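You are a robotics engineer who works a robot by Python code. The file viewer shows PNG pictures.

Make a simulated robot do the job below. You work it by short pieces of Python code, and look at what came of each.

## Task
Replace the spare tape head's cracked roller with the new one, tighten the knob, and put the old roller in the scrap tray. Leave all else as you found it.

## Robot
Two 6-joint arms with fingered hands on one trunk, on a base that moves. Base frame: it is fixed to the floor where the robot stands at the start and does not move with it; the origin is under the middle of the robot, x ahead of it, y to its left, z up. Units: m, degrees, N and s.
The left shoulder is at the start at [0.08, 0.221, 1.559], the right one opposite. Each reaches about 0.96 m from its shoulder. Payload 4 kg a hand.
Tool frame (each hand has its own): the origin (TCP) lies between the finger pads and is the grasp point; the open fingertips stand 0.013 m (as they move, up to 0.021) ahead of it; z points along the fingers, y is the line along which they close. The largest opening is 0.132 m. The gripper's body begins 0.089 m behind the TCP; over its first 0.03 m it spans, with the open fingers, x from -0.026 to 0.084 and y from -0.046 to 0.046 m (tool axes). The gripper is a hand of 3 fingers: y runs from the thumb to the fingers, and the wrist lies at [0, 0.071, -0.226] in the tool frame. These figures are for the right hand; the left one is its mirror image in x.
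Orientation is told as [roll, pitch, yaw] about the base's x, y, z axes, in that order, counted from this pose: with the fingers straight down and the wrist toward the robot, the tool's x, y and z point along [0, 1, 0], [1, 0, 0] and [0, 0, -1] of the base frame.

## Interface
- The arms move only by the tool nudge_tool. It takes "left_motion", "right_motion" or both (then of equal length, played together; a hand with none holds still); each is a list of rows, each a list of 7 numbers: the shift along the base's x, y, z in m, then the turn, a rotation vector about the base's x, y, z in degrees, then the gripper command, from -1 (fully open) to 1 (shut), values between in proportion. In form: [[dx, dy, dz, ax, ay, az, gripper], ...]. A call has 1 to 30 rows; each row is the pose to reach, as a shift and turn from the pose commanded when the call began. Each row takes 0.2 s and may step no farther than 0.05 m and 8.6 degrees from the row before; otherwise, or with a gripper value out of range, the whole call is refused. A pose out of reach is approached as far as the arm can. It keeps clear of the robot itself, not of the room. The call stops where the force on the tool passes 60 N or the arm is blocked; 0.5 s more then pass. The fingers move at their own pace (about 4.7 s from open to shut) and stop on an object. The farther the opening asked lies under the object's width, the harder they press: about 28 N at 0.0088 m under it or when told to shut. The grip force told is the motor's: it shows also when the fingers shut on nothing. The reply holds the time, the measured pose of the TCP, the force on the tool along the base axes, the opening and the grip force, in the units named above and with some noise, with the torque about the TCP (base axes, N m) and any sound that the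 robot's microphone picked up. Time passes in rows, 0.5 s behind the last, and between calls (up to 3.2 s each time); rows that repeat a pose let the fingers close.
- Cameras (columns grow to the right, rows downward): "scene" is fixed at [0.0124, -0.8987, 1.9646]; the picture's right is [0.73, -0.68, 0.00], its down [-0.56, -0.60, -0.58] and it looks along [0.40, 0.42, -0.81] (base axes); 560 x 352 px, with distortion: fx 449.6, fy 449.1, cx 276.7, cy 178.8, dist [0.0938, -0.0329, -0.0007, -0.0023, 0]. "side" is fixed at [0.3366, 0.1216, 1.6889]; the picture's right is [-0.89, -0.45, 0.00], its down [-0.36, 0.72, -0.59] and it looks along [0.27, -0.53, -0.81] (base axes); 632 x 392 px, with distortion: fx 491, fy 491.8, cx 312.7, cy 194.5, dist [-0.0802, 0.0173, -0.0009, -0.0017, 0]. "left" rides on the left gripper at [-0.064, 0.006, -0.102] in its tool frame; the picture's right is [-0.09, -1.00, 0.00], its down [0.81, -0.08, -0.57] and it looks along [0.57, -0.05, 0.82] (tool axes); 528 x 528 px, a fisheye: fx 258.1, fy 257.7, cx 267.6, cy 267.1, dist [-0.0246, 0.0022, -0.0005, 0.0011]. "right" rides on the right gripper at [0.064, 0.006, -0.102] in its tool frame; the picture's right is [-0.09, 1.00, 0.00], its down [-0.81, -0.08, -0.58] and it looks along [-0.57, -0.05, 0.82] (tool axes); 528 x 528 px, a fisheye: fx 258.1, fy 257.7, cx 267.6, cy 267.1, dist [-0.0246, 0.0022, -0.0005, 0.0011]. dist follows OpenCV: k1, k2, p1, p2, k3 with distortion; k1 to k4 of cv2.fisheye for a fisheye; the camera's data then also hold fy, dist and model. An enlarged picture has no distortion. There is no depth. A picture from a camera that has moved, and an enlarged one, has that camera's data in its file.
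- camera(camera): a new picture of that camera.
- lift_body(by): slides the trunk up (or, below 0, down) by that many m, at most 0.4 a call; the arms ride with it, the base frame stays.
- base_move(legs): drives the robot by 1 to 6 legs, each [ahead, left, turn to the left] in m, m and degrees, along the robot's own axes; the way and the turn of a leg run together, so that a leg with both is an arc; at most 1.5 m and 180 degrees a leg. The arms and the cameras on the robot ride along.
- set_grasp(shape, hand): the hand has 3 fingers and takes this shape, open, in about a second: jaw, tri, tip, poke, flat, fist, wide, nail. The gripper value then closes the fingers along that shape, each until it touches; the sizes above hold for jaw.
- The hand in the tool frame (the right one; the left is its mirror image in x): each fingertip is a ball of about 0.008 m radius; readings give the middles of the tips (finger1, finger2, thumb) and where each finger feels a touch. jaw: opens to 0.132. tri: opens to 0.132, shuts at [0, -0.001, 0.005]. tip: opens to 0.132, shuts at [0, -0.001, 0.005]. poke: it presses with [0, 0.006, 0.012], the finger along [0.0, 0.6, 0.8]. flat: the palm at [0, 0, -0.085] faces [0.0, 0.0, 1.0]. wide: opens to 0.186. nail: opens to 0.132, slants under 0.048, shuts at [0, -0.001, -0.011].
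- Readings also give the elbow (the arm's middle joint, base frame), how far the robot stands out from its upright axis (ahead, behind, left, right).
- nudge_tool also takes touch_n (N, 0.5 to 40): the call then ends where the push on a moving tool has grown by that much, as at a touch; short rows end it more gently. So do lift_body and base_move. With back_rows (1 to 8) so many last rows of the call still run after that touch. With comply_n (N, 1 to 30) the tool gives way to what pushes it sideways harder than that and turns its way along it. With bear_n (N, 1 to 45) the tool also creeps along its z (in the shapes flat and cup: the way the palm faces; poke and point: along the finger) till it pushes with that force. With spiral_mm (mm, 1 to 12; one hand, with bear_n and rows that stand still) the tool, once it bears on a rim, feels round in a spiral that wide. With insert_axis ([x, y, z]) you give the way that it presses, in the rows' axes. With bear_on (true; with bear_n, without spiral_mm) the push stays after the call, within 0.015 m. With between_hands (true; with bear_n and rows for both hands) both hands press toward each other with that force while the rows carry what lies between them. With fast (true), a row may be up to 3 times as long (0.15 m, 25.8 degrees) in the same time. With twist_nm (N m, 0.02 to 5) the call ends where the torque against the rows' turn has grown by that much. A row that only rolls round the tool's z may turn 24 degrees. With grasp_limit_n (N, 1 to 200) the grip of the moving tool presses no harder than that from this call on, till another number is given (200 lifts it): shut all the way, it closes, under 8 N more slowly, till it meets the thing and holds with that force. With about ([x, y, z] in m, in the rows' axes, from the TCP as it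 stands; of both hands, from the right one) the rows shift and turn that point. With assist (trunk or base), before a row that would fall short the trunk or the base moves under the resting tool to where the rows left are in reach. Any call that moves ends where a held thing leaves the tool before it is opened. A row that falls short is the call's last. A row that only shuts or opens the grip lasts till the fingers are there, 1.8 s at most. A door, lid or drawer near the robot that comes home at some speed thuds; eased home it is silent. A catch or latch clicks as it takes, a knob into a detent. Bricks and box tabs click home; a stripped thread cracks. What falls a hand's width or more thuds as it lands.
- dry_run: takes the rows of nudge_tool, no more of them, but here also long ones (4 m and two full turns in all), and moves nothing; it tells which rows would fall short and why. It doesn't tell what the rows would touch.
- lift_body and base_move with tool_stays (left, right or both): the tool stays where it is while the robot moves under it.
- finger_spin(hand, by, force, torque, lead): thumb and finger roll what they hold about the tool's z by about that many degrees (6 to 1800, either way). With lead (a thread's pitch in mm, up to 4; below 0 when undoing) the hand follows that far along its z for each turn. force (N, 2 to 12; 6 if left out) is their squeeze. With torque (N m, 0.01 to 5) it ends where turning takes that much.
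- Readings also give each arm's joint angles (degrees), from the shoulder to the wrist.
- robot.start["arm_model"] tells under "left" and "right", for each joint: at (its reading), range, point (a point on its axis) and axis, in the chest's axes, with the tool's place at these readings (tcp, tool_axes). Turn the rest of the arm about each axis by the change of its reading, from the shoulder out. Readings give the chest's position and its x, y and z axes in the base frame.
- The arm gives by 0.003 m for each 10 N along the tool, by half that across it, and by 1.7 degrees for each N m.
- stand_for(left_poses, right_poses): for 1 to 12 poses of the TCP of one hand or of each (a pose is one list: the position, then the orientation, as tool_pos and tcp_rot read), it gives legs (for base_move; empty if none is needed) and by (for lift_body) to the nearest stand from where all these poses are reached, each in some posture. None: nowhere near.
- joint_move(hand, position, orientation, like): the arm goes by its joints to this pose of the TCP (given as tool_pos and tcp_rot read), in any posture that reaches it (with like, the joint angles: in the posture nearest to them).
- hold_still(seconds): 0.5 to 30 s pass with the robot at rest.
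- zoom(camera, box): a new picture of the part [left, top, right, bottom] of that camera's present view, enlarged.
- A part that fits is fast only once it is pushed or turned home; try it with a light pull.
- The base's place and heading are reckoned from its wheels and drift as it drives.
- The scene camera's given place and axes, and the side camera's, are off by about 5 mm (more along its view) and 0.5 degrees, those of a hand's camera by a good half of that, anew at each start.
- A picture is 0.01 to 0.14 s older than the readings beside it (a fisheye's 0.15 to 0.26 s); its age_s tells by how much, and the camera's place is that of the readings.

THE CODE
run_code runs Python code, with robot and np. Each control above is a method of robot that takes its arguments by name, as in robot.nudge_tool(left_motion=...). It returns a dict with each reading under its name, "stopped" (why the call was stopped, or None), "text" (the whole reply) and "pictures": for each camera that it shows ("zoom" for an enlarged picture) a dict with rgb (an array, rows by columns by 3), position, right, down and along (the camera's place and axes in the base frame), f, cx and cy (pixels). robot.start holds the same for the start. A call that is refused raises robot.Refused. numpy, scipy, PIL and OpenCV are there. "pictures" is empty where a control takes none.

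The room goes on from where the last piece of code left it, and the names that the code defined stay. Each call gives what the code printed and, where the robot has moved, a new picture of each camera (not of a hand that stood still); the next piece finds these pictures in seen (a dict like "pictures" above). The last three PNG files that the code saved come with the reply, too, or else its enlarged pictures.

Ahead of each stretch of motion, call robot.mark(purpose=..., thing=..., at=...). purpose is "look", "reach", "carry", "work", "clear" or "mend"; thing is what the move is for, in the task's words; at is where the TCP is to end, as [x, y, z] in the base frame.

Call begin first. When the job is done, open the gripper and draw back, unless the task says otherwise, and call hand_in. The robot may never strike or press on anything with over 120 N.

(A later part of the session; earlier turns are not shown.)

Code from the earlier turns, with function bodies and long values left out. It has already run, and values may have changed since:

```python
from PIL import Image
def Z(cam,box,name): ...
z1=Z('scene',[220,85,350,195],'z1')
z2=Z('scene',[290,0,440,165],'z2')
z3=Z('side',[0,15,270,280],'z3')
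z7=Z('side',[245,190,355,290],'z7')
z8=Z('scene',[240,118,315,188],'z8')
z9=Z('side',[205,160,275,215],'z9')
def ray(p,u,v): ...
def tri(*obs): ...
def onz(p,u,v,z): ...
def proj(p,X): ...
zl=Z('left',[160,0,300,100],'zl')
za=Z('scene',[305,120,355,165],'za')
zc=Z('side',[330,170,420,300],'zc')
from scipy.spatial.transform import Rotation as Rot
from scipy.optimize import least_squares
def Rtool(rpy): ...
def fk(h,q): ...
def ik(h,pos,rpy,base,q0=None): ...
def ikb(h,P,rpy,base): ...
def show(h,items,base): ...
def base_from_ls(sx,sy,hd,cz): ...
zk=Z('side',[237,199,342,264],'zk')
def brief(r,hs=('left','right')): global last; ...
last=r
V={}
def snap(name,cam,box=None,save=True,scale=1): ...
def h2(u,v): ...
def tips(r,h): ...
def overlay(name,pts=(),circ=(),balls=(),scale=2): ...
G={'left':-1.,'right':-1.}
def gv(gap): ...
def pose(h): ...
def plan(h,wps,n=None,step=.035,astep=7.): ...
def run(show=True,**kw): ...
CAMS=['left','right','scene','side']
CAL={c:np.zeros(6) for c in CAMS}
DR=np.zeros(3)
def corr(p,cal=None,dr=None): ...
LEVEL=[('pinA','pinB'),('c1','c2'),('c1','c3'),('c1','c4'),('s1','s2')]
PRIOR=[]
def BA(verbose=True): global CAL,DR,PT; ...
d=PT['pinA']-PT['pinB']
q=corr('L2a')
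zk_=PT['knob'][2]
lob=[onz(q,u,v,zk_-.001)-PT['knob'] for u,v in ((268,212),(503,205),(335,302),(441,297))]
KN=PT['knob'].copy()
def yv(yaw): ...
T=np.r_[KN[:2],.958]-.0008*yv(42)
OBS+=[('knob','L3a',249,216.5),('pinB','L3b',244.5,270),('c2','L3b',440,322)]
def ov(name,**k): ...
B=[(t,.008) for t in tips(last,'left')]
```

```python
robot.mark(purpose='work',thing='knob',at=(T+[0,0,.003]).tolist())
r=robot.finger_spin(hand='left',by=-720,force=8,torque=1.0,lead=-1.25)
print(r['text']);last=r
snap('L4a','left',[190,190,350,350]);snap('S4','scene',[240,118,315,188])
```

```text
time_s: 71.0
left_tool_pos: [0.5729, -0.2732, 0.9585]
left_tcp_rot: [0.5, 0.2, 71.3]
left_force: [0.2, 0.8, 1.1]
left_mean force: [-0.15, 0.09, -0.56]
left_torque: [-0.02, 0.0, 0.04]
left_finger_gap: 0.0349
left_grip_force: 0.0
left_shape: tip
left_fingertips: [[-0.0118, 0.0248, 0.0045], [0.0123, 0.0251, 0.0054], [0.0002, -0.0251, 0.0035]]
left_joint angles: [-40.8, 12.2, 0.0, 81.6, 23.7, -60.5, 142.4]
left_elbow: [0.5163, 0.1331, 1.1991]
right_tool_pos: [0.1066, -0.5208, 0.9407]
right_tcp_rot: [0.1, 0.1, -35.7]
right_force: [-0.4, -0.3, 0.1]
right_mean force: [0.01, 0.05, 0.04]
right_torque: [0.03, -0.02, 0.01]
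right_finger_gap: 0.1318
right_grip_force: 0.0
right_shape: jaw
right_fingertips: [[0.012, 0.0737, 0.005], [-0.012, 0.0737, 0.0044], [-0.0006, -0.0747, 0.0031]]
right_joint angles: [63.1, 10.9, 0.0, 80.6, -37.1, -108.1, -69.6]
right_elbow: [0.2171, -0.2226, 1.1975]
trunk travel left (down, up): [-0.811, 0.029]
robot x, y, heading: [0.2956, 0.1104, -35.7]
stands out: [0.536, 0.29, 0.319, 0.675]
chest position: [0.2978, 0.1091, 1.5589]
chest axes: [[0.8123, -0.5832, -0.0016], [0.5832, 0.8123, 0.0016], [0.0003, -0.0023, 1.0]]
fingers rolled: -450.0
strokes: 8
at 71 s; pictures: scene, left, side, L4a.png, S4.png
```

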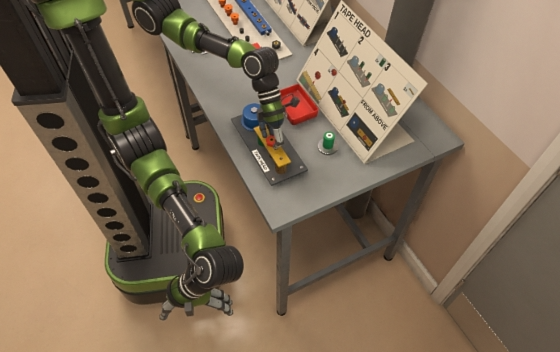

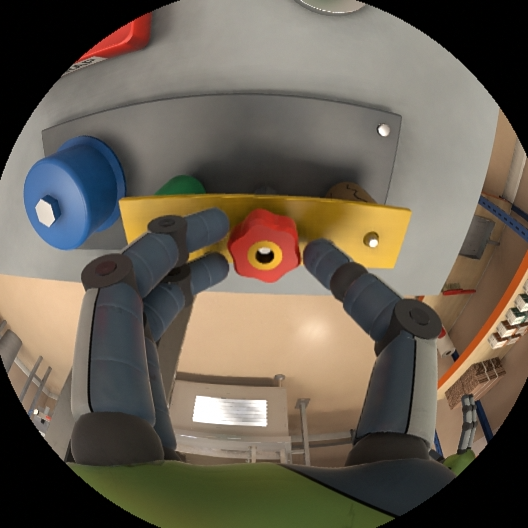

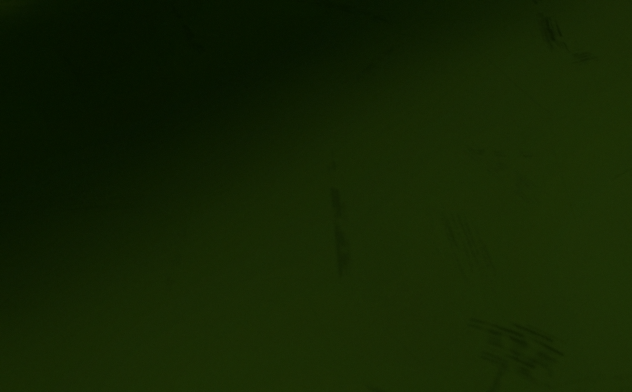

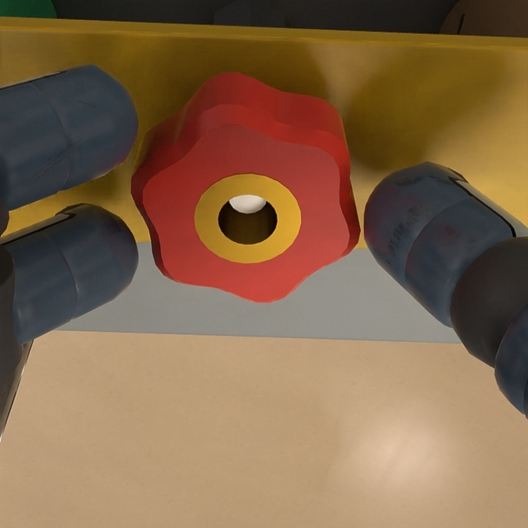

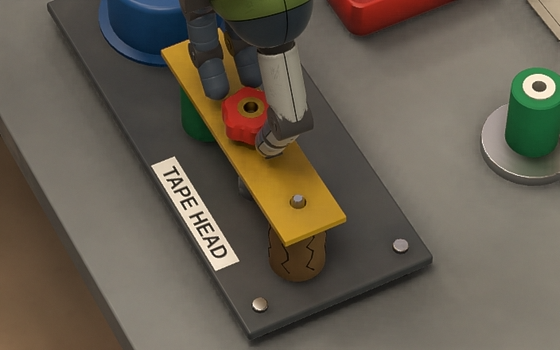

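```python
R_L4=last
snap('L4b','left',[330,190,430,290],save=False);snap('L4c','left',[355,100,415,160],save=False);snap('L4','left',save=False);snap('L4d','left',[100,160,190,250],save=False)
robot.mark(purpose='work',thing='knob',at=(T+[0,0,.006]).tolist())
r=robot.finger_spin(hand='left',by=-1440,force=6,lead=-1.25)
brief(r,['left'])
snap('L5a','left',[190,190,350,350]);snap('S5','scene',[240,118,315,188])
Image.fromarray(np.hstack([V[n]['rgb'] for n in ('L4b','L4c','L4d')])).save('m.png')
```

```text
t 139.2 stopped: None
  left tool_pos=[0.5733, -0.2743, 0.9601] tcp_rot=[0.0, 0.3, 70.6] force=[-0.1, -0.7, 0.6] torque=[-0.04, 0.01, -0.02] finger_gap=0.0357 grip_force=0.0 fingertips=[[-0.0121, 0.0261, 0.006], [0.0124, 0.0263, 0.0052], [-0.0004, -0.0285, 0.0037]] joint angles=[-40.9, 12.2, 0.0, 81.8, 23.7, -60.7, 141.6]
   left_mean force [-0.37, 0.37, -0.46]
   right_mean force [0.01, -0.21, 0.03]
   fingers rolled -480.0
   strokes 8
at 139 s; pictures: scene, side, L5a.png, S5.png, m.png
```

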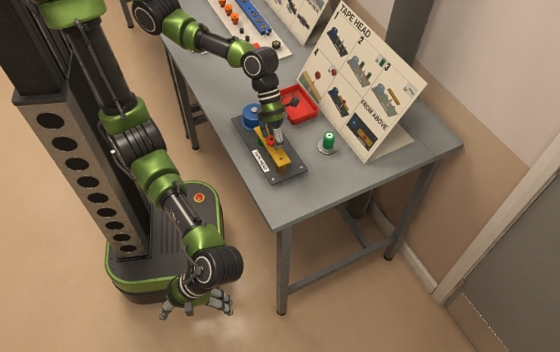

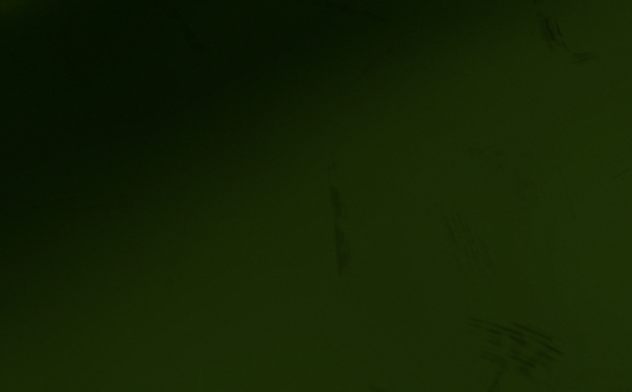

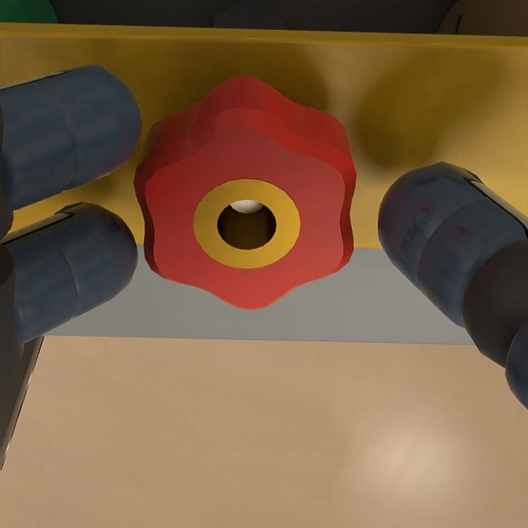

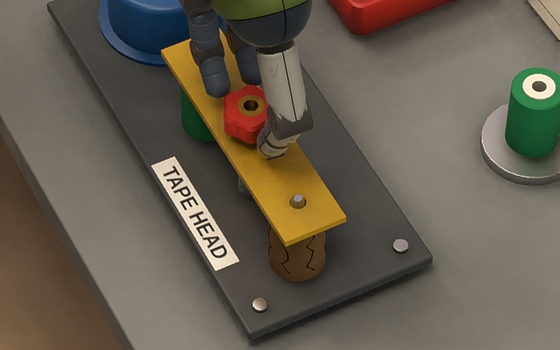

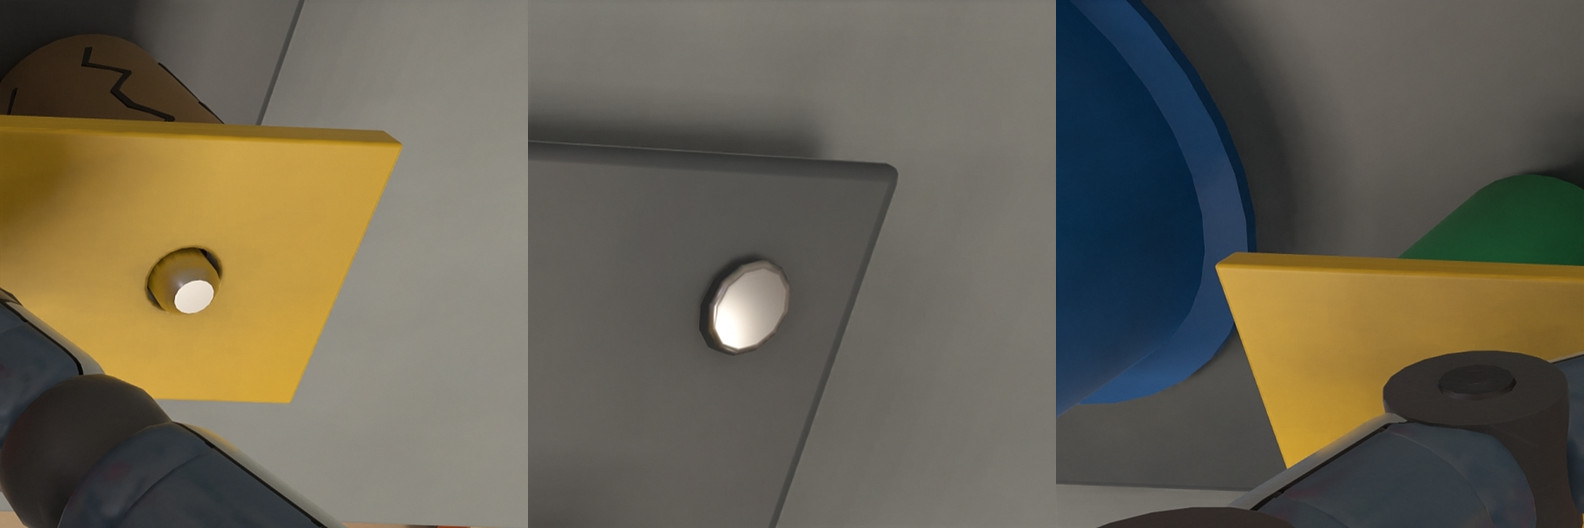

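```python
import datetime
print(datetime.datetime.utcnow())
OBS+=[('pinB','L4b',194,297),('c1','L4b',402,144),('c2','L4b',291,403),('s1','L4c',749,306),('c4','L4d',160,266)]
r=robot.finger_spin(hand='left',by=-1440,force=8,lead=-1.4)
brief(r,['left'])
snap('L6a','left',[190,190,350,350]);snap('S6','scene',[240,118,315,188])
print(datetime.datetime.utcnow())
```

```text
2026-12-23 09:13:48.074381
t 200.2 stopped: None
  left tool_pos=[0.5752, -0.2717, 0.9613] tcp_rot=[0.3, -0.3, 69.6] force=[-0.2, 0.0, -0.5] torque=[0.0, -0.02, 0.03] finger_gap=0.0353 grip_force=0.1 fingertips=[[-0.0121, 0.0261, 0.006], [0.0131, 0.0254, 0.0053], [0.0, -0.0267, 0.004]] joint angles=[-40.8, 12.4, 0.0, 81.7, 24.1, -61.7, 140.8]
   left_mean force [-0.29, 0.23, -0.26]
   right_mean force [0.02, -0.09, -0.01]
   fingers rolled -420.0
   strokes 7
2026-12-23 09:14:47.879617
at 200 s; pictures: scene, side, L6a.png, S6.png
```

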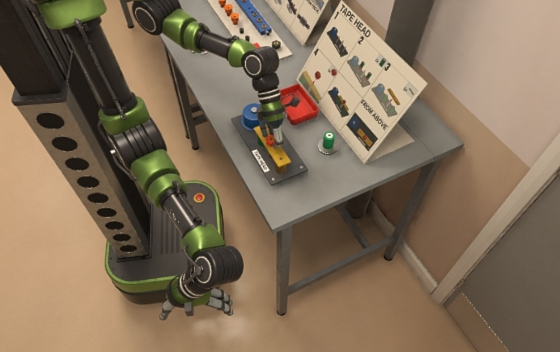

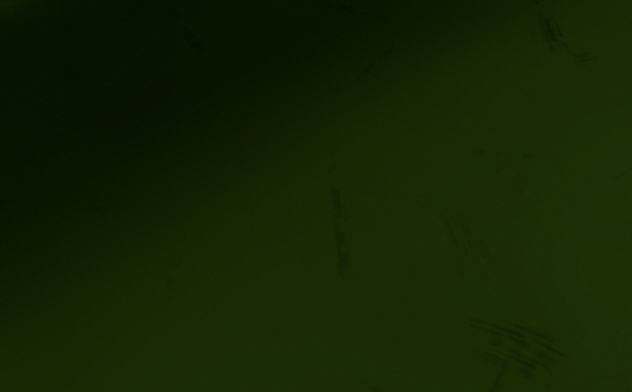

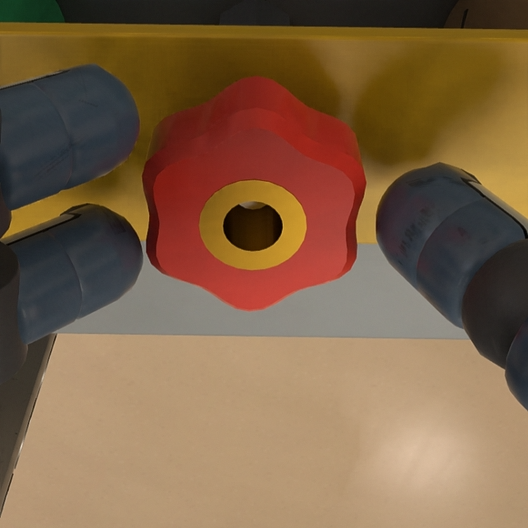

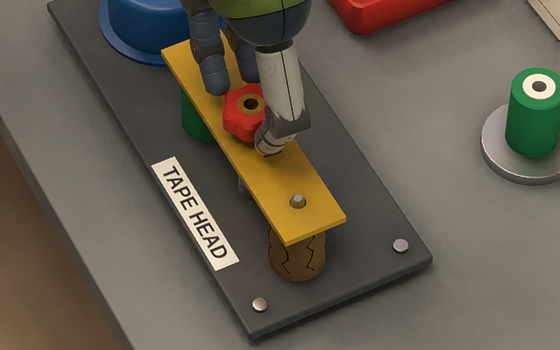

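```python
r=robot.finger_spin(hand='left',by=-1440,force=8,lead=-1.4)
brief(r,['left'])
snap('L7a','left',[190,190,350,350]);snap('S7','scene',[240,118,315,188])
```

```text
t 224.8 stopped: it has come off its thread and is still held
  left tool_pos=[0.5743, -0.2712, 0.9664] tcp_rot=[0.2, -0.8, 69.5] force=[-0.6, 0.2, 0.0] torque=[0.0, 0.01, -0.01] finger_gap=0.0254 grip_force=8.0 fingertips=[[-0.0116, 0.0175, 0.0051], [0.0124, 0.0187, 0.0058], [0.0001, -0.0239, 0.004]] joint angles=[-40.8, 12.7, 0.0, 82.4, 23.7, -63.0, 141.4]
   left_touch [[-0.0093, 0.0129, 0.0049], [0.0077, 0.015, 0.0068], [-0.0008, -0.0176, 0.0043]]
   fingers rolled -180.0
   strokes 3
at 225 s; pictures: scene, left, side, L7a.png, S7.png
```

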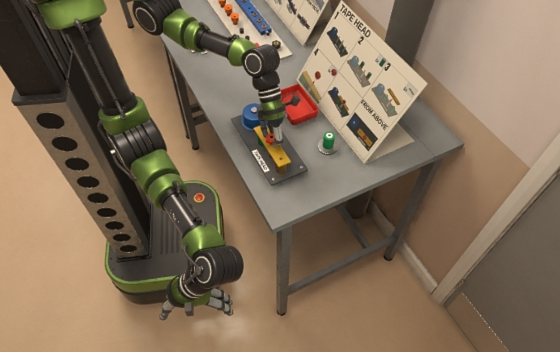

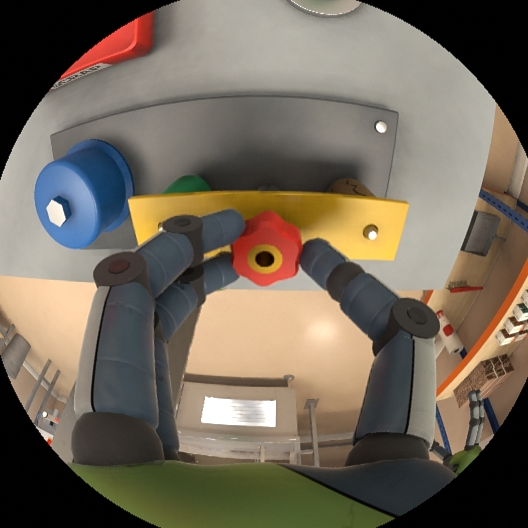

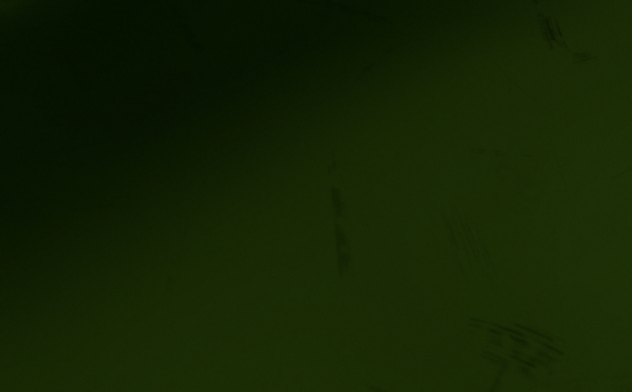

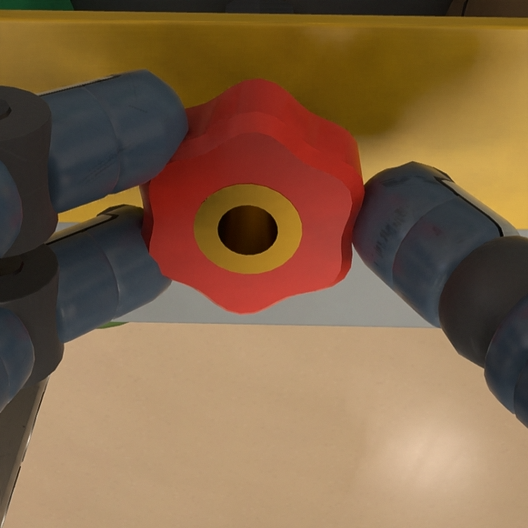

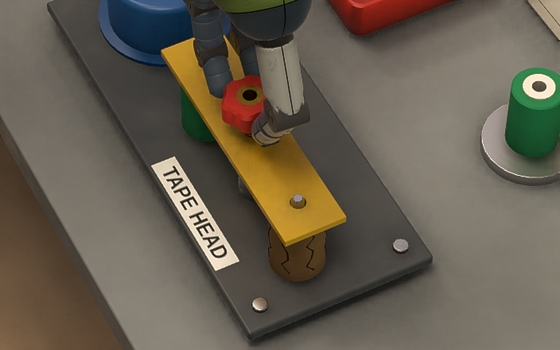

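```python
R_L7=last
PRIOR=[('c1',np.array([.57,-.356,.939]),np.array([1,1,.002]))]
BA()
q=corr('z1');print('plate',[onz(q,u,v,.885) for u,v in ((108,105),(218,68),(353,270),(239,318))],'hub',onz(q,181,77,.952))
V['S0']=dict(seen['scene']);V['S0']['cam']='scene';q=corr('S0')
print('suction',[onz(q,u,v,.868) for u,v in ((213,47),(192,54))],'mat',[onz(q,u,v,.868) for u,v in ((293,56),(253,67))])
print('card corner',tri((corr('L1'),*h2(201,157)),(corr(dict(z2,cam='scene')),280,344),(corr(dict(z3,cam='side')),403,201)))
print('table corner',tri((corr('L2'),473,177),(corr(dict(zc,cam='side')),401,143)))
q=corr('z1');TRC=[tri((q,*a),(corr('L1'),*h2(*b))) for a,b in (((306,108),(574,530)),((246,27),(608,696)),((384,77),(395,570)))];print(TRC)
```

```text
cost 5587.77779251717 drift [ 0.0188 -0.0038 -0.027 ]
left [ 4.5792 -3.9022 -2.0773] [-0.3233 -1.5678  0.8746] [0.4085 0.9823 1.3218]
right [ 0. -0. -0.] [-0. -0. -0.] [2.2 2.2 3.3]
c1 [ 0.5774 -0.3554  0.9531] [0.2999 0.2931 1.58  ]
c2 [ 0.5433 -0.3447  0.9533] [0.3706 0.3205 1.6098]
c3 [ 0.5864 -0.203   0.9532] [0.5132 0.5963 1.631 ]
c4 [ 0.6224 -0.2131  0.9531] [0.4848 0.5775 1.6281]
knob [ 0.5821 -0.2823  0.9755] [0.3619 0.3941 1.6511]
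new [ 0.7215 -0.3606  0.9524] [0.7359 0.4754 2.1238]
pinA [ 0.5974 -0.227   0.9568] [0.4363 0.5226 1.6387]
pinB [ 0.5661 -0.3314  0.9574] [0.3226 0.2802 1.625 ]
s1 [ 0.6115 -0.3686  0.9319] [0.2573 0.2972 1.68  ]
s2 [ 0.5262 -0.3416  0.9268] [0.6237 0.64   1.715 ]
[('knob', 'z8', 5.2), ('knob', 'L1b', 2.5), ('pinB', 'zk', 9.0), ('pinB', 'z8', 3.6), ('pinB', 'L1c', 4.1), ('pinB', 'L2b', 3.6), ('pinA', 'z8', 3.5), ('pinA', 'zl', 2.3), ('pinA', 'L1t', 4.6), ('c1', 'zk', 11.4), ('c1', 'z8', 3.9), ('c1', 'L1c', 5.0), ('c1', 'L2b', 4.1), ('c2', 'zk', 9.0), ('c2', 'z8', 3.6), ('c2', 'L1c', 3.7), ('c2', 'L2b', 3.4), ('c3', 'z8', 4.7), ('c3', 'zl', 1.9), ('c3', 'L1t', 4.3), ('c3', 'L2a', 2.4), ('c4', 'z8', 2.5), ('c4', 'zl', 3.3), ('s1', 'zk', 18.2), ('s1', 'z8', 15.4), ('s1', 'L1d', 16.9), ('s1', 'L2c', 21.1), ('s2', 'zk', 12.2), ('s2', 'z8', 12.4), ('new', 'z9', 4.0), ('new', 'za', 2.2), ('new', 'L1a', 4.0), ('knob', 'L3a', 2.6), ('pinB', 'L3b', 3.1), ('c2', 'L3b', 2.1), ('pinB', 'L4b', 13.7), ('c1', 'L4b', 13.9), ('c2', 'L4b', 13.5), ('s1', 'L4c', 45.9), ('c4', 'L4d', 2.7)]
plate [array([ 0.6021, -0.0784,  0.885 ]), array([ 0.7119, -0.1128,  0.885 ]), array([ 0.6343, -0.3718,  0.885 ]), array([ 0.5264, -0.3417,  0.885 ])] hub [ 0.6354 -0.1472  0.952 ]
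suction [array([0.7799, 0.2297, 0.868 ]), array([0.7037, 0.2481, 0.868 ])] mat [array([0.9541, 0.0118, 0.868 ]), array([0.8153, 0.0621, 0.868 ])]
card corner (array([ 0.7487, -0.4692,  0.9067]), [0.004, 0.0053, 0.0016])
table corner (array([ 0.4285, -0.4412,  0.8859]), [0.0039, 0.0039])
[(array([ 0.7063, -0.2401,  0.9293]), [0.0038, 0.0038]), (array([ 0.7582, -0.1028,  0.9023]), [0.0001, 0.0001]), (array([ 0.715 , -0.3133,  1.0219]), [0.0016, 0.0016])]
at 225 s; pictures: none, as the robot has not moved
```

```python
OBS=[o if o[:2]!=('s1','L4c') else ('s1','L4c',221,306) for o in OBS]
BA()
q=corr('z1');print('plate',[onz(q,u,v,.885) for u,v in ((108,105),(218,68),(353,270),(239,318))],'hub',onz(q,181,77,.952))
q=corr('S0')
print('suction',[onz(q,u,v,.868) for u,v in ((213,47),(192,54))],'mat',[onz(q,u,v,.868) for u,v in ((293,56),(253,67))])
print('card corner',tri((corr('L1'),*h2(201,157)),(corr(dict(z2,cam='scene')),280,344),(corr(dict(z3,cam='side')),403,201)))
print('table corner',tri((corr('L2'),473,177),(corr(dict(zc,cam='side')),401,143)))
q=corr('z1');TRC=[tri((q,*a),(corr('L1'),*h2(*b))) for a,b in (((306,108),(574,530)),((246,27),(608,696)),((384,77),(395,570)))];print(TRC)
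```

```text
cost 72.31817924187855 drift [ 0.0022  0.0017 -0.0107]
left [ 0.0162 -0.9903  0.86  ] [-0.1738  0.1976  0.3918] [0.4358 0.9946 1.3284]
right [ 0.  0. -0.] [-0. -0.  0.] [2.2 2.2 3.3]
c1 [ 0.5708 -0.3565  0.939 ] [0.3094 0.3059 1.5878]
c2 [ 0.5327 -0.3456  0.9392] [0.3892 0.3481 1.6174]
c3 [ 0.5785 -0.1899  0.9398] [0.5547 0.6103 1.6393]
c4 [ 0.6163 -0.2011  0.9387] [0.5174 0.5849 1.636 ]
knob [ 0.5745 -0.2733  0.9602] [0.3868 0.4102 1.6602]
new [ 0.7345 -0.3576  0.9236] [0.7571 0.5011 2.2012]
pinA [ 0.5912 -0.2155  0.9433] [0.4689 0.5327 1.6464]
pinB [ 0.5576 -0.3303  0.9434] [0.3364 0.2994 1.6324]
s1 [ 0.6097 -0.3656  0.8864] [0.2575 0.2941 1.7612]
s2 [ 0.5193 -0.3397  0.8864] [0.632  0.6508 1.7848]
[('knob', 'L3a', 1.8), ('pinB', 'L3b', 3.3), ('c2', 'L3b', 3.7)]
plate [array([ 0.5825, -0.0708,  0.885 ]), array([ 0.699 , -0.1089,  0.885 ]), array([ 0.6161, -0.386 ,  0.885 ]), array([ 0.5015, -0.353 ,  0.885 ])] hub [ 0.6217 -0.142   0.952 ]
suction [array([0.771 , 0.2571, 0.868 ]), array([0.6903, 0.2781, 0.868 ])] mat [array([0.954 , 0.0212, 0.868 ]), array([0.8079, 0.0767, 0.868 ])]
card corner (array([ 0.7652, -0.4775,  0.8715]), [0.0018, 0.0036, 0.0036])
table corner (array([ 0.4098, -0.4514,  0.8638]), [0.001, 0.001])
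[(array([ 0.7118, -0.2256,  0.9067]), [0.0008, 0.0008]), (array([ 0.7555, -0.0918,  0.8959]), [0.0017, 0.0017]), (array([ 0.7802, -0.2638,  0.932 ]), [0.0, 0.0])]
at 225 s; pictures: none, as the robot has not moved
```

```python
SP=np.array([.655,-.022,.882])
robot.mark(purpose='carry',thing='knob',at=SP.tolist())
G['left']=1.
p,e=pose('left')
rows=plan('left',[(p+[0,0,.018],None,1),(p+[0,0,.034],None,1),([.62,-.14,1.005],[0,0,55],1),([SP[0],SP[1],.97],[0,0,42],1),([SP[0],SP[1],.897],None,1)],step=.03)
print(robot.dry_run(left_motion=rows)['text'])
r=run(left=rows,grasp_limit_n=8)
if r['stopped'] is None:
    r=run(left=[[0,0,-.002*i,0,0,0,1] for i in range(1,12)],touch_n=2)
snap('L8a','left',[190,190,350,350]);snap('S8','scene',[240,118,315,188])
```

```text
every row is in reach
left fingertips at the last pose, as now bent (base frame): [[0.676, -0.02, 0.891], [0.661, -0.002, 0.89], [0.637, -0.039, 0.892]]
t 228.6 stopped: None
  left tool_pos=[0.6541, -0.0232, 0.8967] tcp_rot=[0.1, 0.2, 42.3] force=[0.3, 0.4, -1.0] torque=[-0.03, 0.02, 0.02] finger_gap=0.0264 grip_force=8.2 fingertips=[[-0.0121, 0.0167, 0.005], [0.0121, 0.0184, 0.0053], [0.0, -0.0251, 0.0039]] joint angles=[-9.6, -10.6, 0.0, 96.7, 40.2, -88.7, 85.8]
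   left_touch [[-0.0095, 0.0112, 0.0044], [0.0085, 0.0128, 0.0055], [0.0001, -0.018, 0.0043]]
   left joints allow a turn about the tool's z of [50.0, -70.0]
t 231.2 stopped: stopped in row 11 (left hand): the force on the tool changed by as much as was asked; the commanded pose now lies on the row's line, as far along as the tool got
  left tool_pos=[0.657, -0.0233, 0.8799] tcp_rot=[0.3, 0.2, 42.4] force=[-1.1, -0.9, 0.4] torque=[0.0, -0.02, -0.03] finger_gap=0.0259 grip_force=7.9 fingertips=[[-0.0121, 0.0167, 0.005], [0.0121, 0.0184, 0.0053], [0.0, -0.0251, 0.0039]] joint angles=[-9.3, -9.9, 0.0, 93.3, 40.3, -86.7, 83.7]
   left_touch [[-0.0086, 0.0119, 0.0048], [0.009, 0.013, 0.0044], [0.001, -0.018, 0.0041]]
   left joints allow a turn about the tool's z of [50.0, -70.0]
   stopped in row 11 (left hand) the force on the tool changed by as much as was asked; the commanded pose now lies on the row's line, as far along as the tool got
at 231 s; pictures: scene, left, side, L8a.png, S8.png
```

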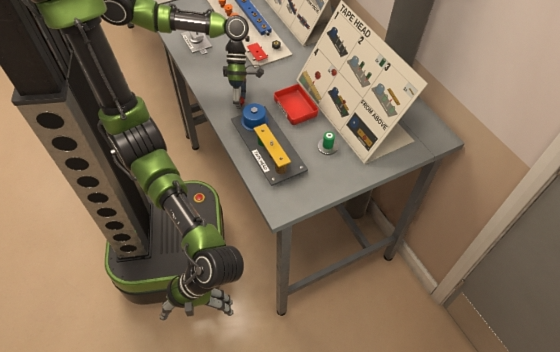

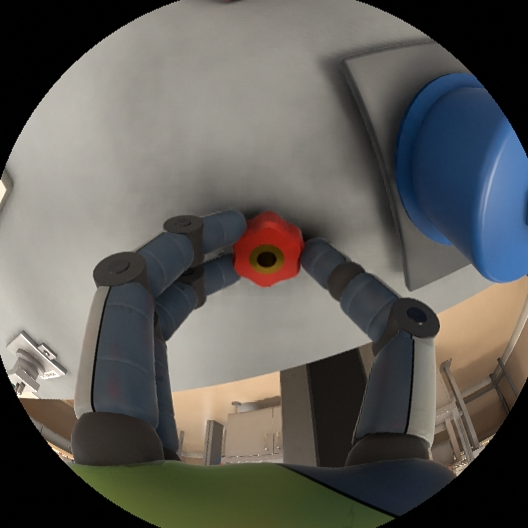

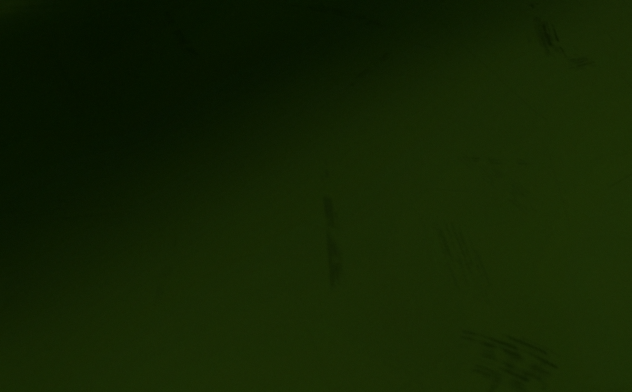

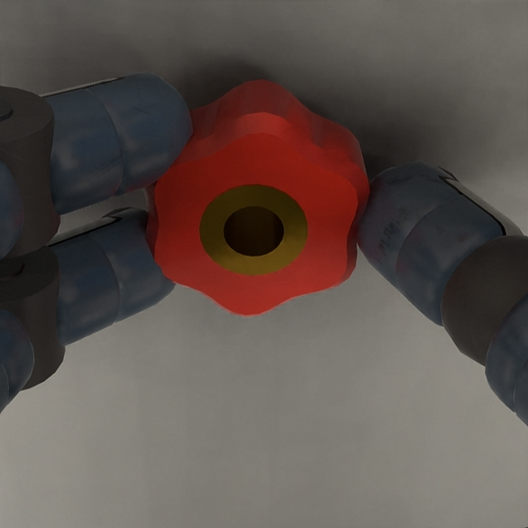

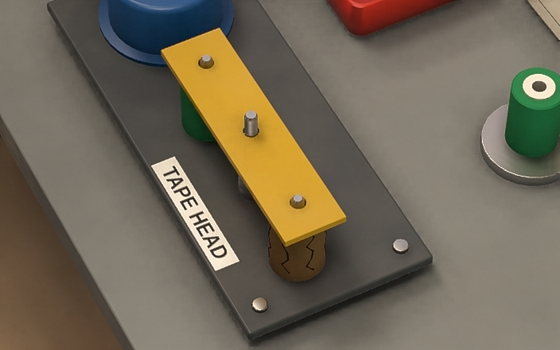

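```python
R_SP=last;SPp,SPe=pose('left')
BC=(PT['pinA']+PT['pinB'])/2;BY=-16.2
robot.mark(purpose='clear',thing='knob',at=SPp.tolist())
r=run(left=[[0,0,0,0,0,0,gv(.05)]])
snap('L9a','left',[190,190,350,350],save=False);R_L9=last
robot.mark(purpose='reach',thing='yellow bar of the tape head',at=[float(BC[0]),float(BC[1]),.943])
p,e=pose('left');pr,er=pose('right')
rl=plan('left',[(p+[0,0,.04],None,gv(.055)),(p+[-.003,-.01,.115],[0,0,38],gv(.06)),([.61,-.15,1.0],[0,0,14],None),([BC[0],BC[1],.98],[0,0,BY],None)],n=23)
rr=plan('right',[([.33,-.53,.975],[0,0,-110],gv(.1)),([.57,-.50,.98],[0,0,-170],gv(.075))],n=23)
d=robot.dry_run(left_motion=rl,right_motion=rr)['text'];print(d)
if d.startswith('every'): r=run(left=rl,right=rr)
```

```text
t 232.4 stopped: None
  left tool_pos=[0.6541, -0.023, 0.8802] tcp_rot=[0.0, 0.2, 42.3] force=[0.6, -0.4, -0.3] torque=[-0.01, 0.04, 0.02] finger_gap=0.0495 grip_force=0.1 fingertips=[[-0.013, 0.0328, 0.0051], [0.0123, 0.0319, 0.0042], [0.0004, -0.035, 0.005]] joint angles=[-9.5, -10.0, 0.0, 93.2, 40.3, -86.5, 83.8]
   left_mean force [0.08, 0.26, 0.15]
   right_mean force [-0.07, 0.19, 0.1]
   left joints allow a turn about the tool's z of [50.0, -70.0]
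right hand would fall short: row 3, 4, 5, 6, 7, 8, 9, 10, 11, 12, 13, 14, 15, 16, 17, 18, 19, 20, 21, 22, 23 (row 3: joint 5 at its end (1 is at the shoulder); short by 0.013 m and 5.0 degrees; another posture of the arm reaches the last pose; with assist the robot looks for a place from which the rows are in reach)
left fingertips at the last pose, as now bent (base frame): [[0.604, -0.294, 0.974], [0.61, -0.271, 0.974], [0.543, -0.264, 0.974]]
right fingertips at the last pose, as now bent (base frame): [[0.5, -0.523, 0.976], [0.496, -0.499, 0.976], [0.645, -0.485, 0.977]]
at 232 s; pictures: scene, left, side, 073_zoom.png
```

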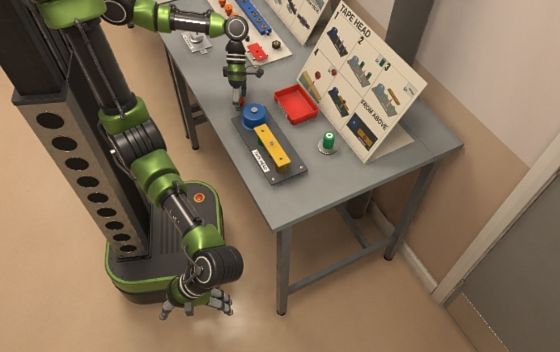

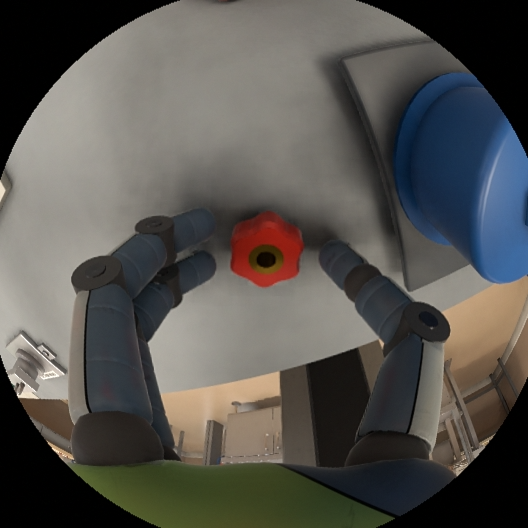

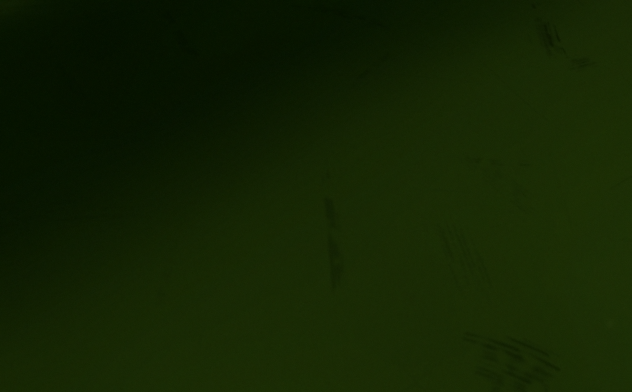

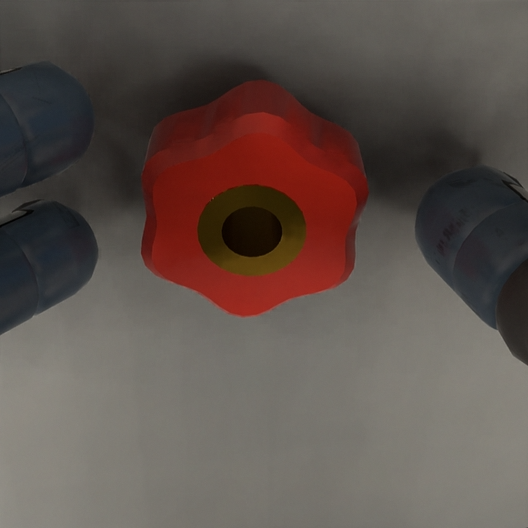

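```python
def curbase():
    c=last['chest position'];return (c[0],c[1],last['robot x, y, heading'][2],c[2])
def jplan(h,P,rpy,n,qguess):
    b=curbase();q0=np.array(last[h+'_joint angles']);q1,e,_=ik(h,P,rpy,b,qguess);print('target joints',q1,e)
    Rb=Rot.from_euler('z',b[2],degrees=True).as_matrix();c=np.array([b[0],b[1],b[3]])
    w=np.ones(n);w[0]=w[-1]=.45;w[1]=w[-2]=.85;u=np.cumsum(w)/w.sum()
    pa,Ra,_=fk(h,q0);pa=Rb@pa+c;p0,e0=pose(h);rows=[]
    for s in u:
        pp,R,_=fk(h,q0+(q1-q0)*s);pp=Rb@pp+c+(p0-pa)*(1-s)
        rows.append([*(pp-p0),*Rot.from_matrix(Rb@R@Rtool(e0).T).as_rotvec(degrees=True),0])
    return np.array(rows),u
rr,u=jplan('right',[.57,-.50,.98],[0,0,-170],25,[20,10,0,90,38,-85,110])
rr[:,6]=-1+(gv(.075)+1)*u
print((rr[:,:3]+pr)[::3])
rr=rr.tolist()
rl=plan('left',[(p+[0,0,.04],None,gv(.055)),(p+[-.003,-.01,.115],[0,0,38],gv(.06)),([.61,-.15,1.0],[0,0,14],None),([BC[0],BC[1],.98],[0,0,BY],None)],n=25)
d=robot.dry_run(left_motion=rl,right_motion=rr)['text'];print(d)
if d.startswith('every') and min(x[2] for x in rr)+pr[2]>.93: r=run(left=rl,right=rr)
```

```text
target joints [ 20.4977  15.4892   0.      80.2385  36.7616 -79.6582 112.3185] 1.217099732331777e-11
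[[ 0.114  -0.5306  0.9399]
 [ 0.1639 -0.5865  0.9407]
 [ 0.2188 -0.6297  0.9498]
 [ 0.2737 -0.6539  0.9608]
 [ 0.3286 -0.658   0.9684]
 [ 0.3858 -0.6421  0.9703]
 [ 0.4479 -0.6066  0.9691]
 [ 0.5156 -0.5524  0.9711]
 [ 0.57   -0.5     0.98  ]]
every row is in reach
left fingertips at the last pose, as now bent (base frame): [[0.604, -0.294, 0.974], [0.61, -0.271, 0.974], [0.543, -0.264, 0.974]]
right fingertips at the last pose, as now bent (base frame): [[0.5, -0.523, 0.976], [0.496, -0.499, 0.976], [0.645, -0.485, 0.977]]
t 238.6 stopped: None
  left tool_pos=[0.5757, -0.273, 0.9792] tcp_rot=[0.1, 0.5, -16.1] force=[-0.1, 0.8, 0.3] torque=[-0.01, 0.0, 0.02] finger_gap=0.059 grip_force=0.1 fingertips=[[-0.0122, 0.0377, 0.0053], [0.0127, 0.0374, 0.005], [-0.0001, -0.0394, 0.0042]] joint angles=[-38.4, 29.2, 0.0, 59.7, 35.5, -109.2, 63.8]
  right tool_pos=[0.571, -0.4994, 0.9823] tcp_rot=[0.0, -0.2, -169.9] force=[0.3, 0.2, 0.6] torque=[-0.02, 0.01, 0.0] finger_gap=0.0744 grip_force=0.0 fingertips=[[0.0117, 0.0442, 0.0059], [-0.012, 0.0453, 0.005], [0.0002, -0.0459, 0.0039]] joint angles=[20.3, 14.8, 0.0, 82.1, 36.4, -80.5, 112.9]
   left joints allow a turn about the tool's z of [10.0, -110.0]
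   right joints allow a turn about the tool's z of [50.0, -60.0]
at 239 s; pictures: scene, right, left, side
```

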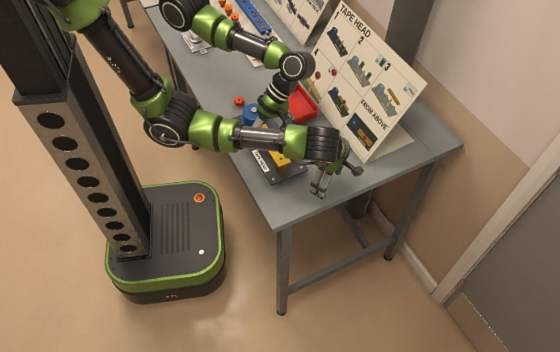

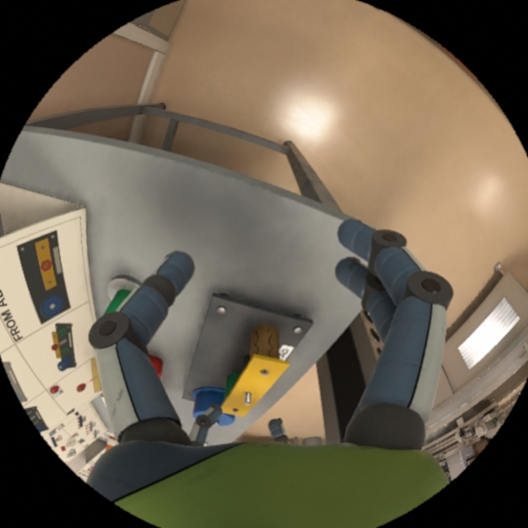

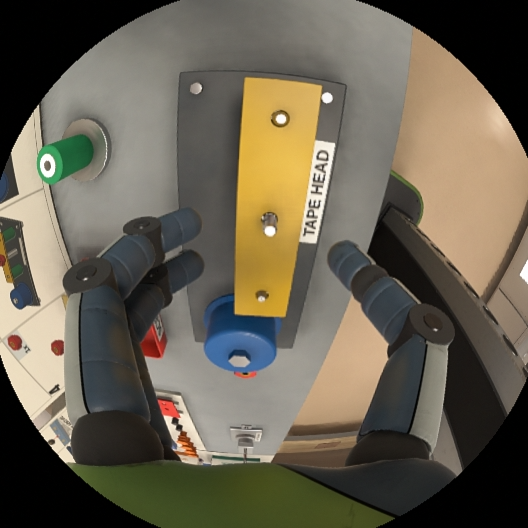

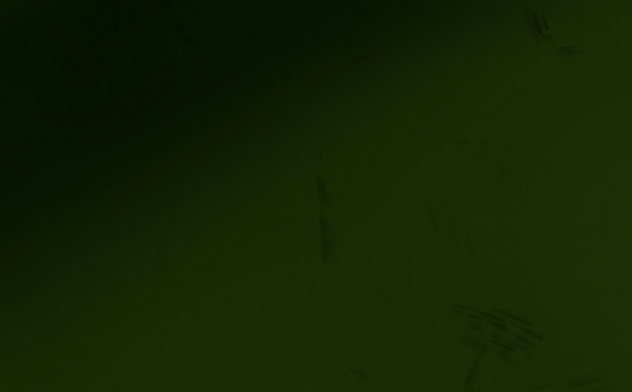

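```python
R_L10=last
snap('L10','left',save=False);snap('R10','right',save=False)
snap('L10a','left',[205,205,325,325]);snap('L10b','left',[235,70,345,150]);snap('R10a','right',[205,290,320,420])
snap('L10c','left',[30,130,100,200],save=False)
```

```text
at 239 s; pictures: L10a.png, L10b.png, R10a.png
```

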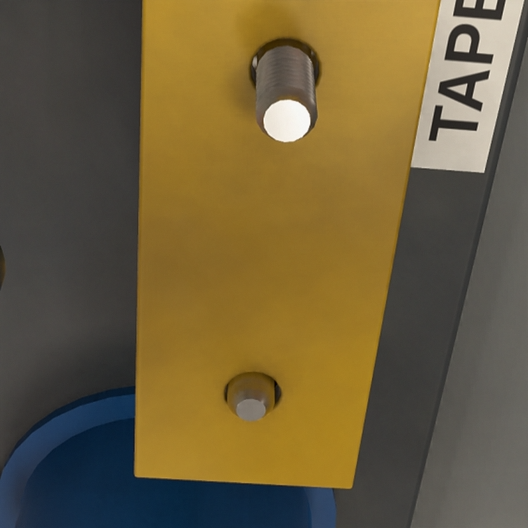

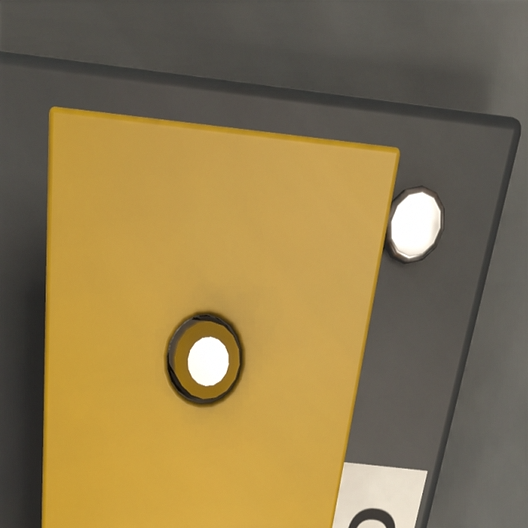

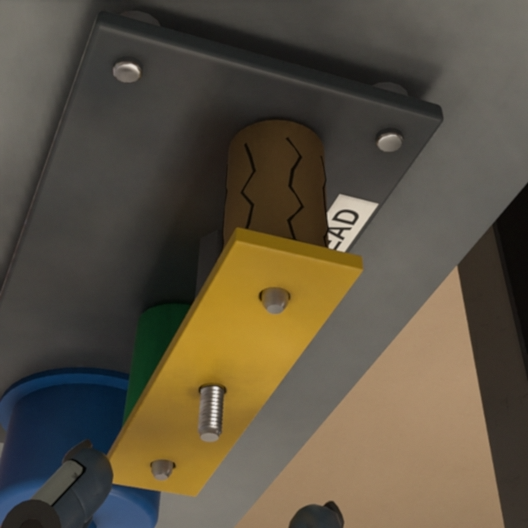

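```python
OBS+=[('pinA','L10a',251,409.5),('c4','L10a',134.5,477),('c3','L10a',352.5,489),('stud','L10a',286.5,120),('pinB','L10b',208.5,361),('c1','L10b',50,106),('c2','L10b',400,147),('s2','L10b',416,224),
('c1','R10a',235,238),('c2','R10a',363.5,268),('c3','R10a',196,496),('pinB','R10a',276,307),('pinA','R10a',161,475.5),('stud','R10a',209.5,436.5),('s1','R10a',126,72.5),('s2','R10a',390,142.5)]
import re
def grp(v):
    m=re.match(r'([LR]\d+)',v);return m.group(1) if m else None
PO={}
def corr(p,cal=None,dr=None,po=None):
    cal=CAL if cal is None else cal;dr=DR if dr is None else dr;po=PO if po is None else po;g=None
    if isinstance(p,str):g=grp(p);p=V[p]
    q=dict(p);Rc=np.array([p['right'],p['down'],p['along']]).T;c=cal[p['cam']]
    pos=p['position']+Rc@c[:3];Rc=Rc@Rot.from_rotvec(c[3:]).as_matrix()
    if g in po: pos=pos+po[g][:3];Rc=Rot.from_rotvec(po[g][3:]).as_matrix()@Rc
    if p.get('old') or p['cam'] in('scene','side'):
        Rz=Rot.from_rotvec([0,0,dr[2]]).as_matrix();o=np.array([.3,.11,0])
        pos=Rz@(pos-o)+o+[dr[0],dr[1],0];Rc=Rz@Rc
    q['position']=pos;q['right'],q['down'],q['along']=Rc.T
    return q
def BA(verbose=True):
    global CAL,DR,PT,PO
    names=sorted({o[0] for o in OBS});gs=sorted({grp(o[1]) for o in OBS}-{None});N=27+6*len(gs)
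    X0=[tri(*[(V[v],u,w) for n_,v,u,w in OBS if n_==n])[0] for n in names]
    loc=[]
    for n,v,u,w in OBS:
        p=V[v];_,d=ray(p,u,w);loc.append(np.array([p['right'],p['down'],p['along']])@d)
    def un(x): return {c:x[6*i:6*i+6] for i,c in enumerate(CAMS)},x[24:27],dict(zip(gs,x[27:N].reshape(-1,6))),dict(zip(names,x[N:].reshape(-1,3)))
    def f(x):
        cal,dr,po,P=un(x);res=[];cs={v:corr(v,cal,dr,po) for v in {o[1] for o in OBS}}
        for (n,v,u,w),l in zip(OBS,loc):
            q=cs[v];d=np.array([q['right'],q['down'],q['along']]).T@l
            res+=list(np.cross(P[n]-q['position'],d)/(.0005 if q['cam'] in('scene','side') else .0003))
        for c in CAMS:
            k=1 if c in('scene','side') else .55
            res+=list(cal[c][:3]/(np.array([.004,.004,.006])*k))+list(cal[c][3:]/(np.radians(.4)*k))
        res+=list(dr/[.008,.008,.015])
        for g in gs: res+=list(po[g][:3]/.0008)+list(po[g][3:]/np.radians(.12))
        for a,b in LEVEL: res.append((P[a][2]-P[b][2])/.0005)
        for a,X,s in PRIOR: res+=list((P[a]-X)/s)
        return np.array(res)
    s=least_squares(f,np.r_[np.zeros(N),np.ravel(X0)],x_scale=.001)
    CAL,DR,PO,PT=un(s.x);sd=np.sqrt(np.diag(np.linalg.inv(s.jac.T@s.jac)))
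    if verbose:
        print('cost',2*s.cost,'drift',DR)
        for i,c in enumerate(CAMS[:2]):print(c,CAL[c][:3]*1000,np.degrees(CAL[c][3:]),sd[6*i:6*i+3]*1000)
        print({g:(PO[g][:3]*1000).round(1) for g in gs})
        for i,n in enumerate(names):print(n,PT[n],(sd[N+3*i:N+3+3*i]*1000).round(1))
        print([(o[0],o[1],round(float(np.linalg.norm(s.fun[3*i:3*i+3])),1)) for i,o in enumerate(OBS) if np.linalg.norm(s.fun[3*i:3*i+3])>1.8])
PRIOR=[];BA()
q=corr('R10a')
for c,uv in (('c1',(238,227)),('c2',(360,255))):
    o,d=ray(q,*uv);t=(PT[c][:2]-o[:2])@d[:2]/(d[:2]@d[:2]);print('thick',PT[c][2]-(o+t*d)[2])
snap('R10b','right',[185,385,300,450],save=False)
ov('R10b',balls=[(t,.008) for t in tips(last,'left')],scale=2)
snap('L10d','left',[140,180,390,320],save=False)
ov('L10d',balls=[(t+PO['L10'][:3],.008) for t in tips(last,'left')],scale=2)
```

```text
cost 55.39102258758273 drift [-0.0002  0.0007 -0.0075]
left [ 0.3665 -0.3646  1.6614] [0.0261 0.0531 0.1182] [0.6725 1.2113 1.7003]
right [ 2.0534 -2.0738 -4.952 ] [-0.0025 -0.1136 -0.0994] [1.187  1.5276 1.8756]
{'L1': array([-0.8,  0.6, -0.2]), 'L10': array([ 1. , -0.1, -0.8]), 'L2': array([-0.5, -0.4,  0.2]), 'L3': array([ 0.7,  0.2, -0.6]), 'L4': array([-0.2,  0.1,  0.9]), 'R10': array([-0.2, -0.4,  0.1])}
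c1 [ 0.5705 -0.3562  0.9388] [0.6 0.6 2.1]
c2 [ 0.5327 -0.3453  0.9388] [0.7 0.6 2.1]
c3 [ 0.5774 -0.1897  0.9392] [0.7 0.9 2.2]
c4 [ 0.6153 -0.2003  0.9387] [0.7 0.9 2.2]
knob [ 0.5741 -0.2729  0.9595] [0.7 0.7 2.1]
new [ 0.7342 -0.3565  0.9233] [1.  0.8 2.5]
pinA [ 0.5905 -0.2152  0.9427] [0.7 0.8 2.1]
pinB [ 0.5573 -0.3299  0.9429] [0.6 0.6 2.1]
s1 [ 0.6093 -0.3653  0.8861] [0.6 0.6 2.3]
s2 [ 0.5187 -0.3393  0.8862] [0.7 0.7 2.3]
stud [ 0.574  -0.273   0.9543] [0.7 0.9 2.2]
[('c1', 'z8', 1.9), ('c3', 'z8', 1.9), ('c4', 'z8', 1.8)]
thick 0.0036999745136568896
thick 0.00423988095597938
at 239 s; pictures: R10b_o.png, L10d_o.png
```

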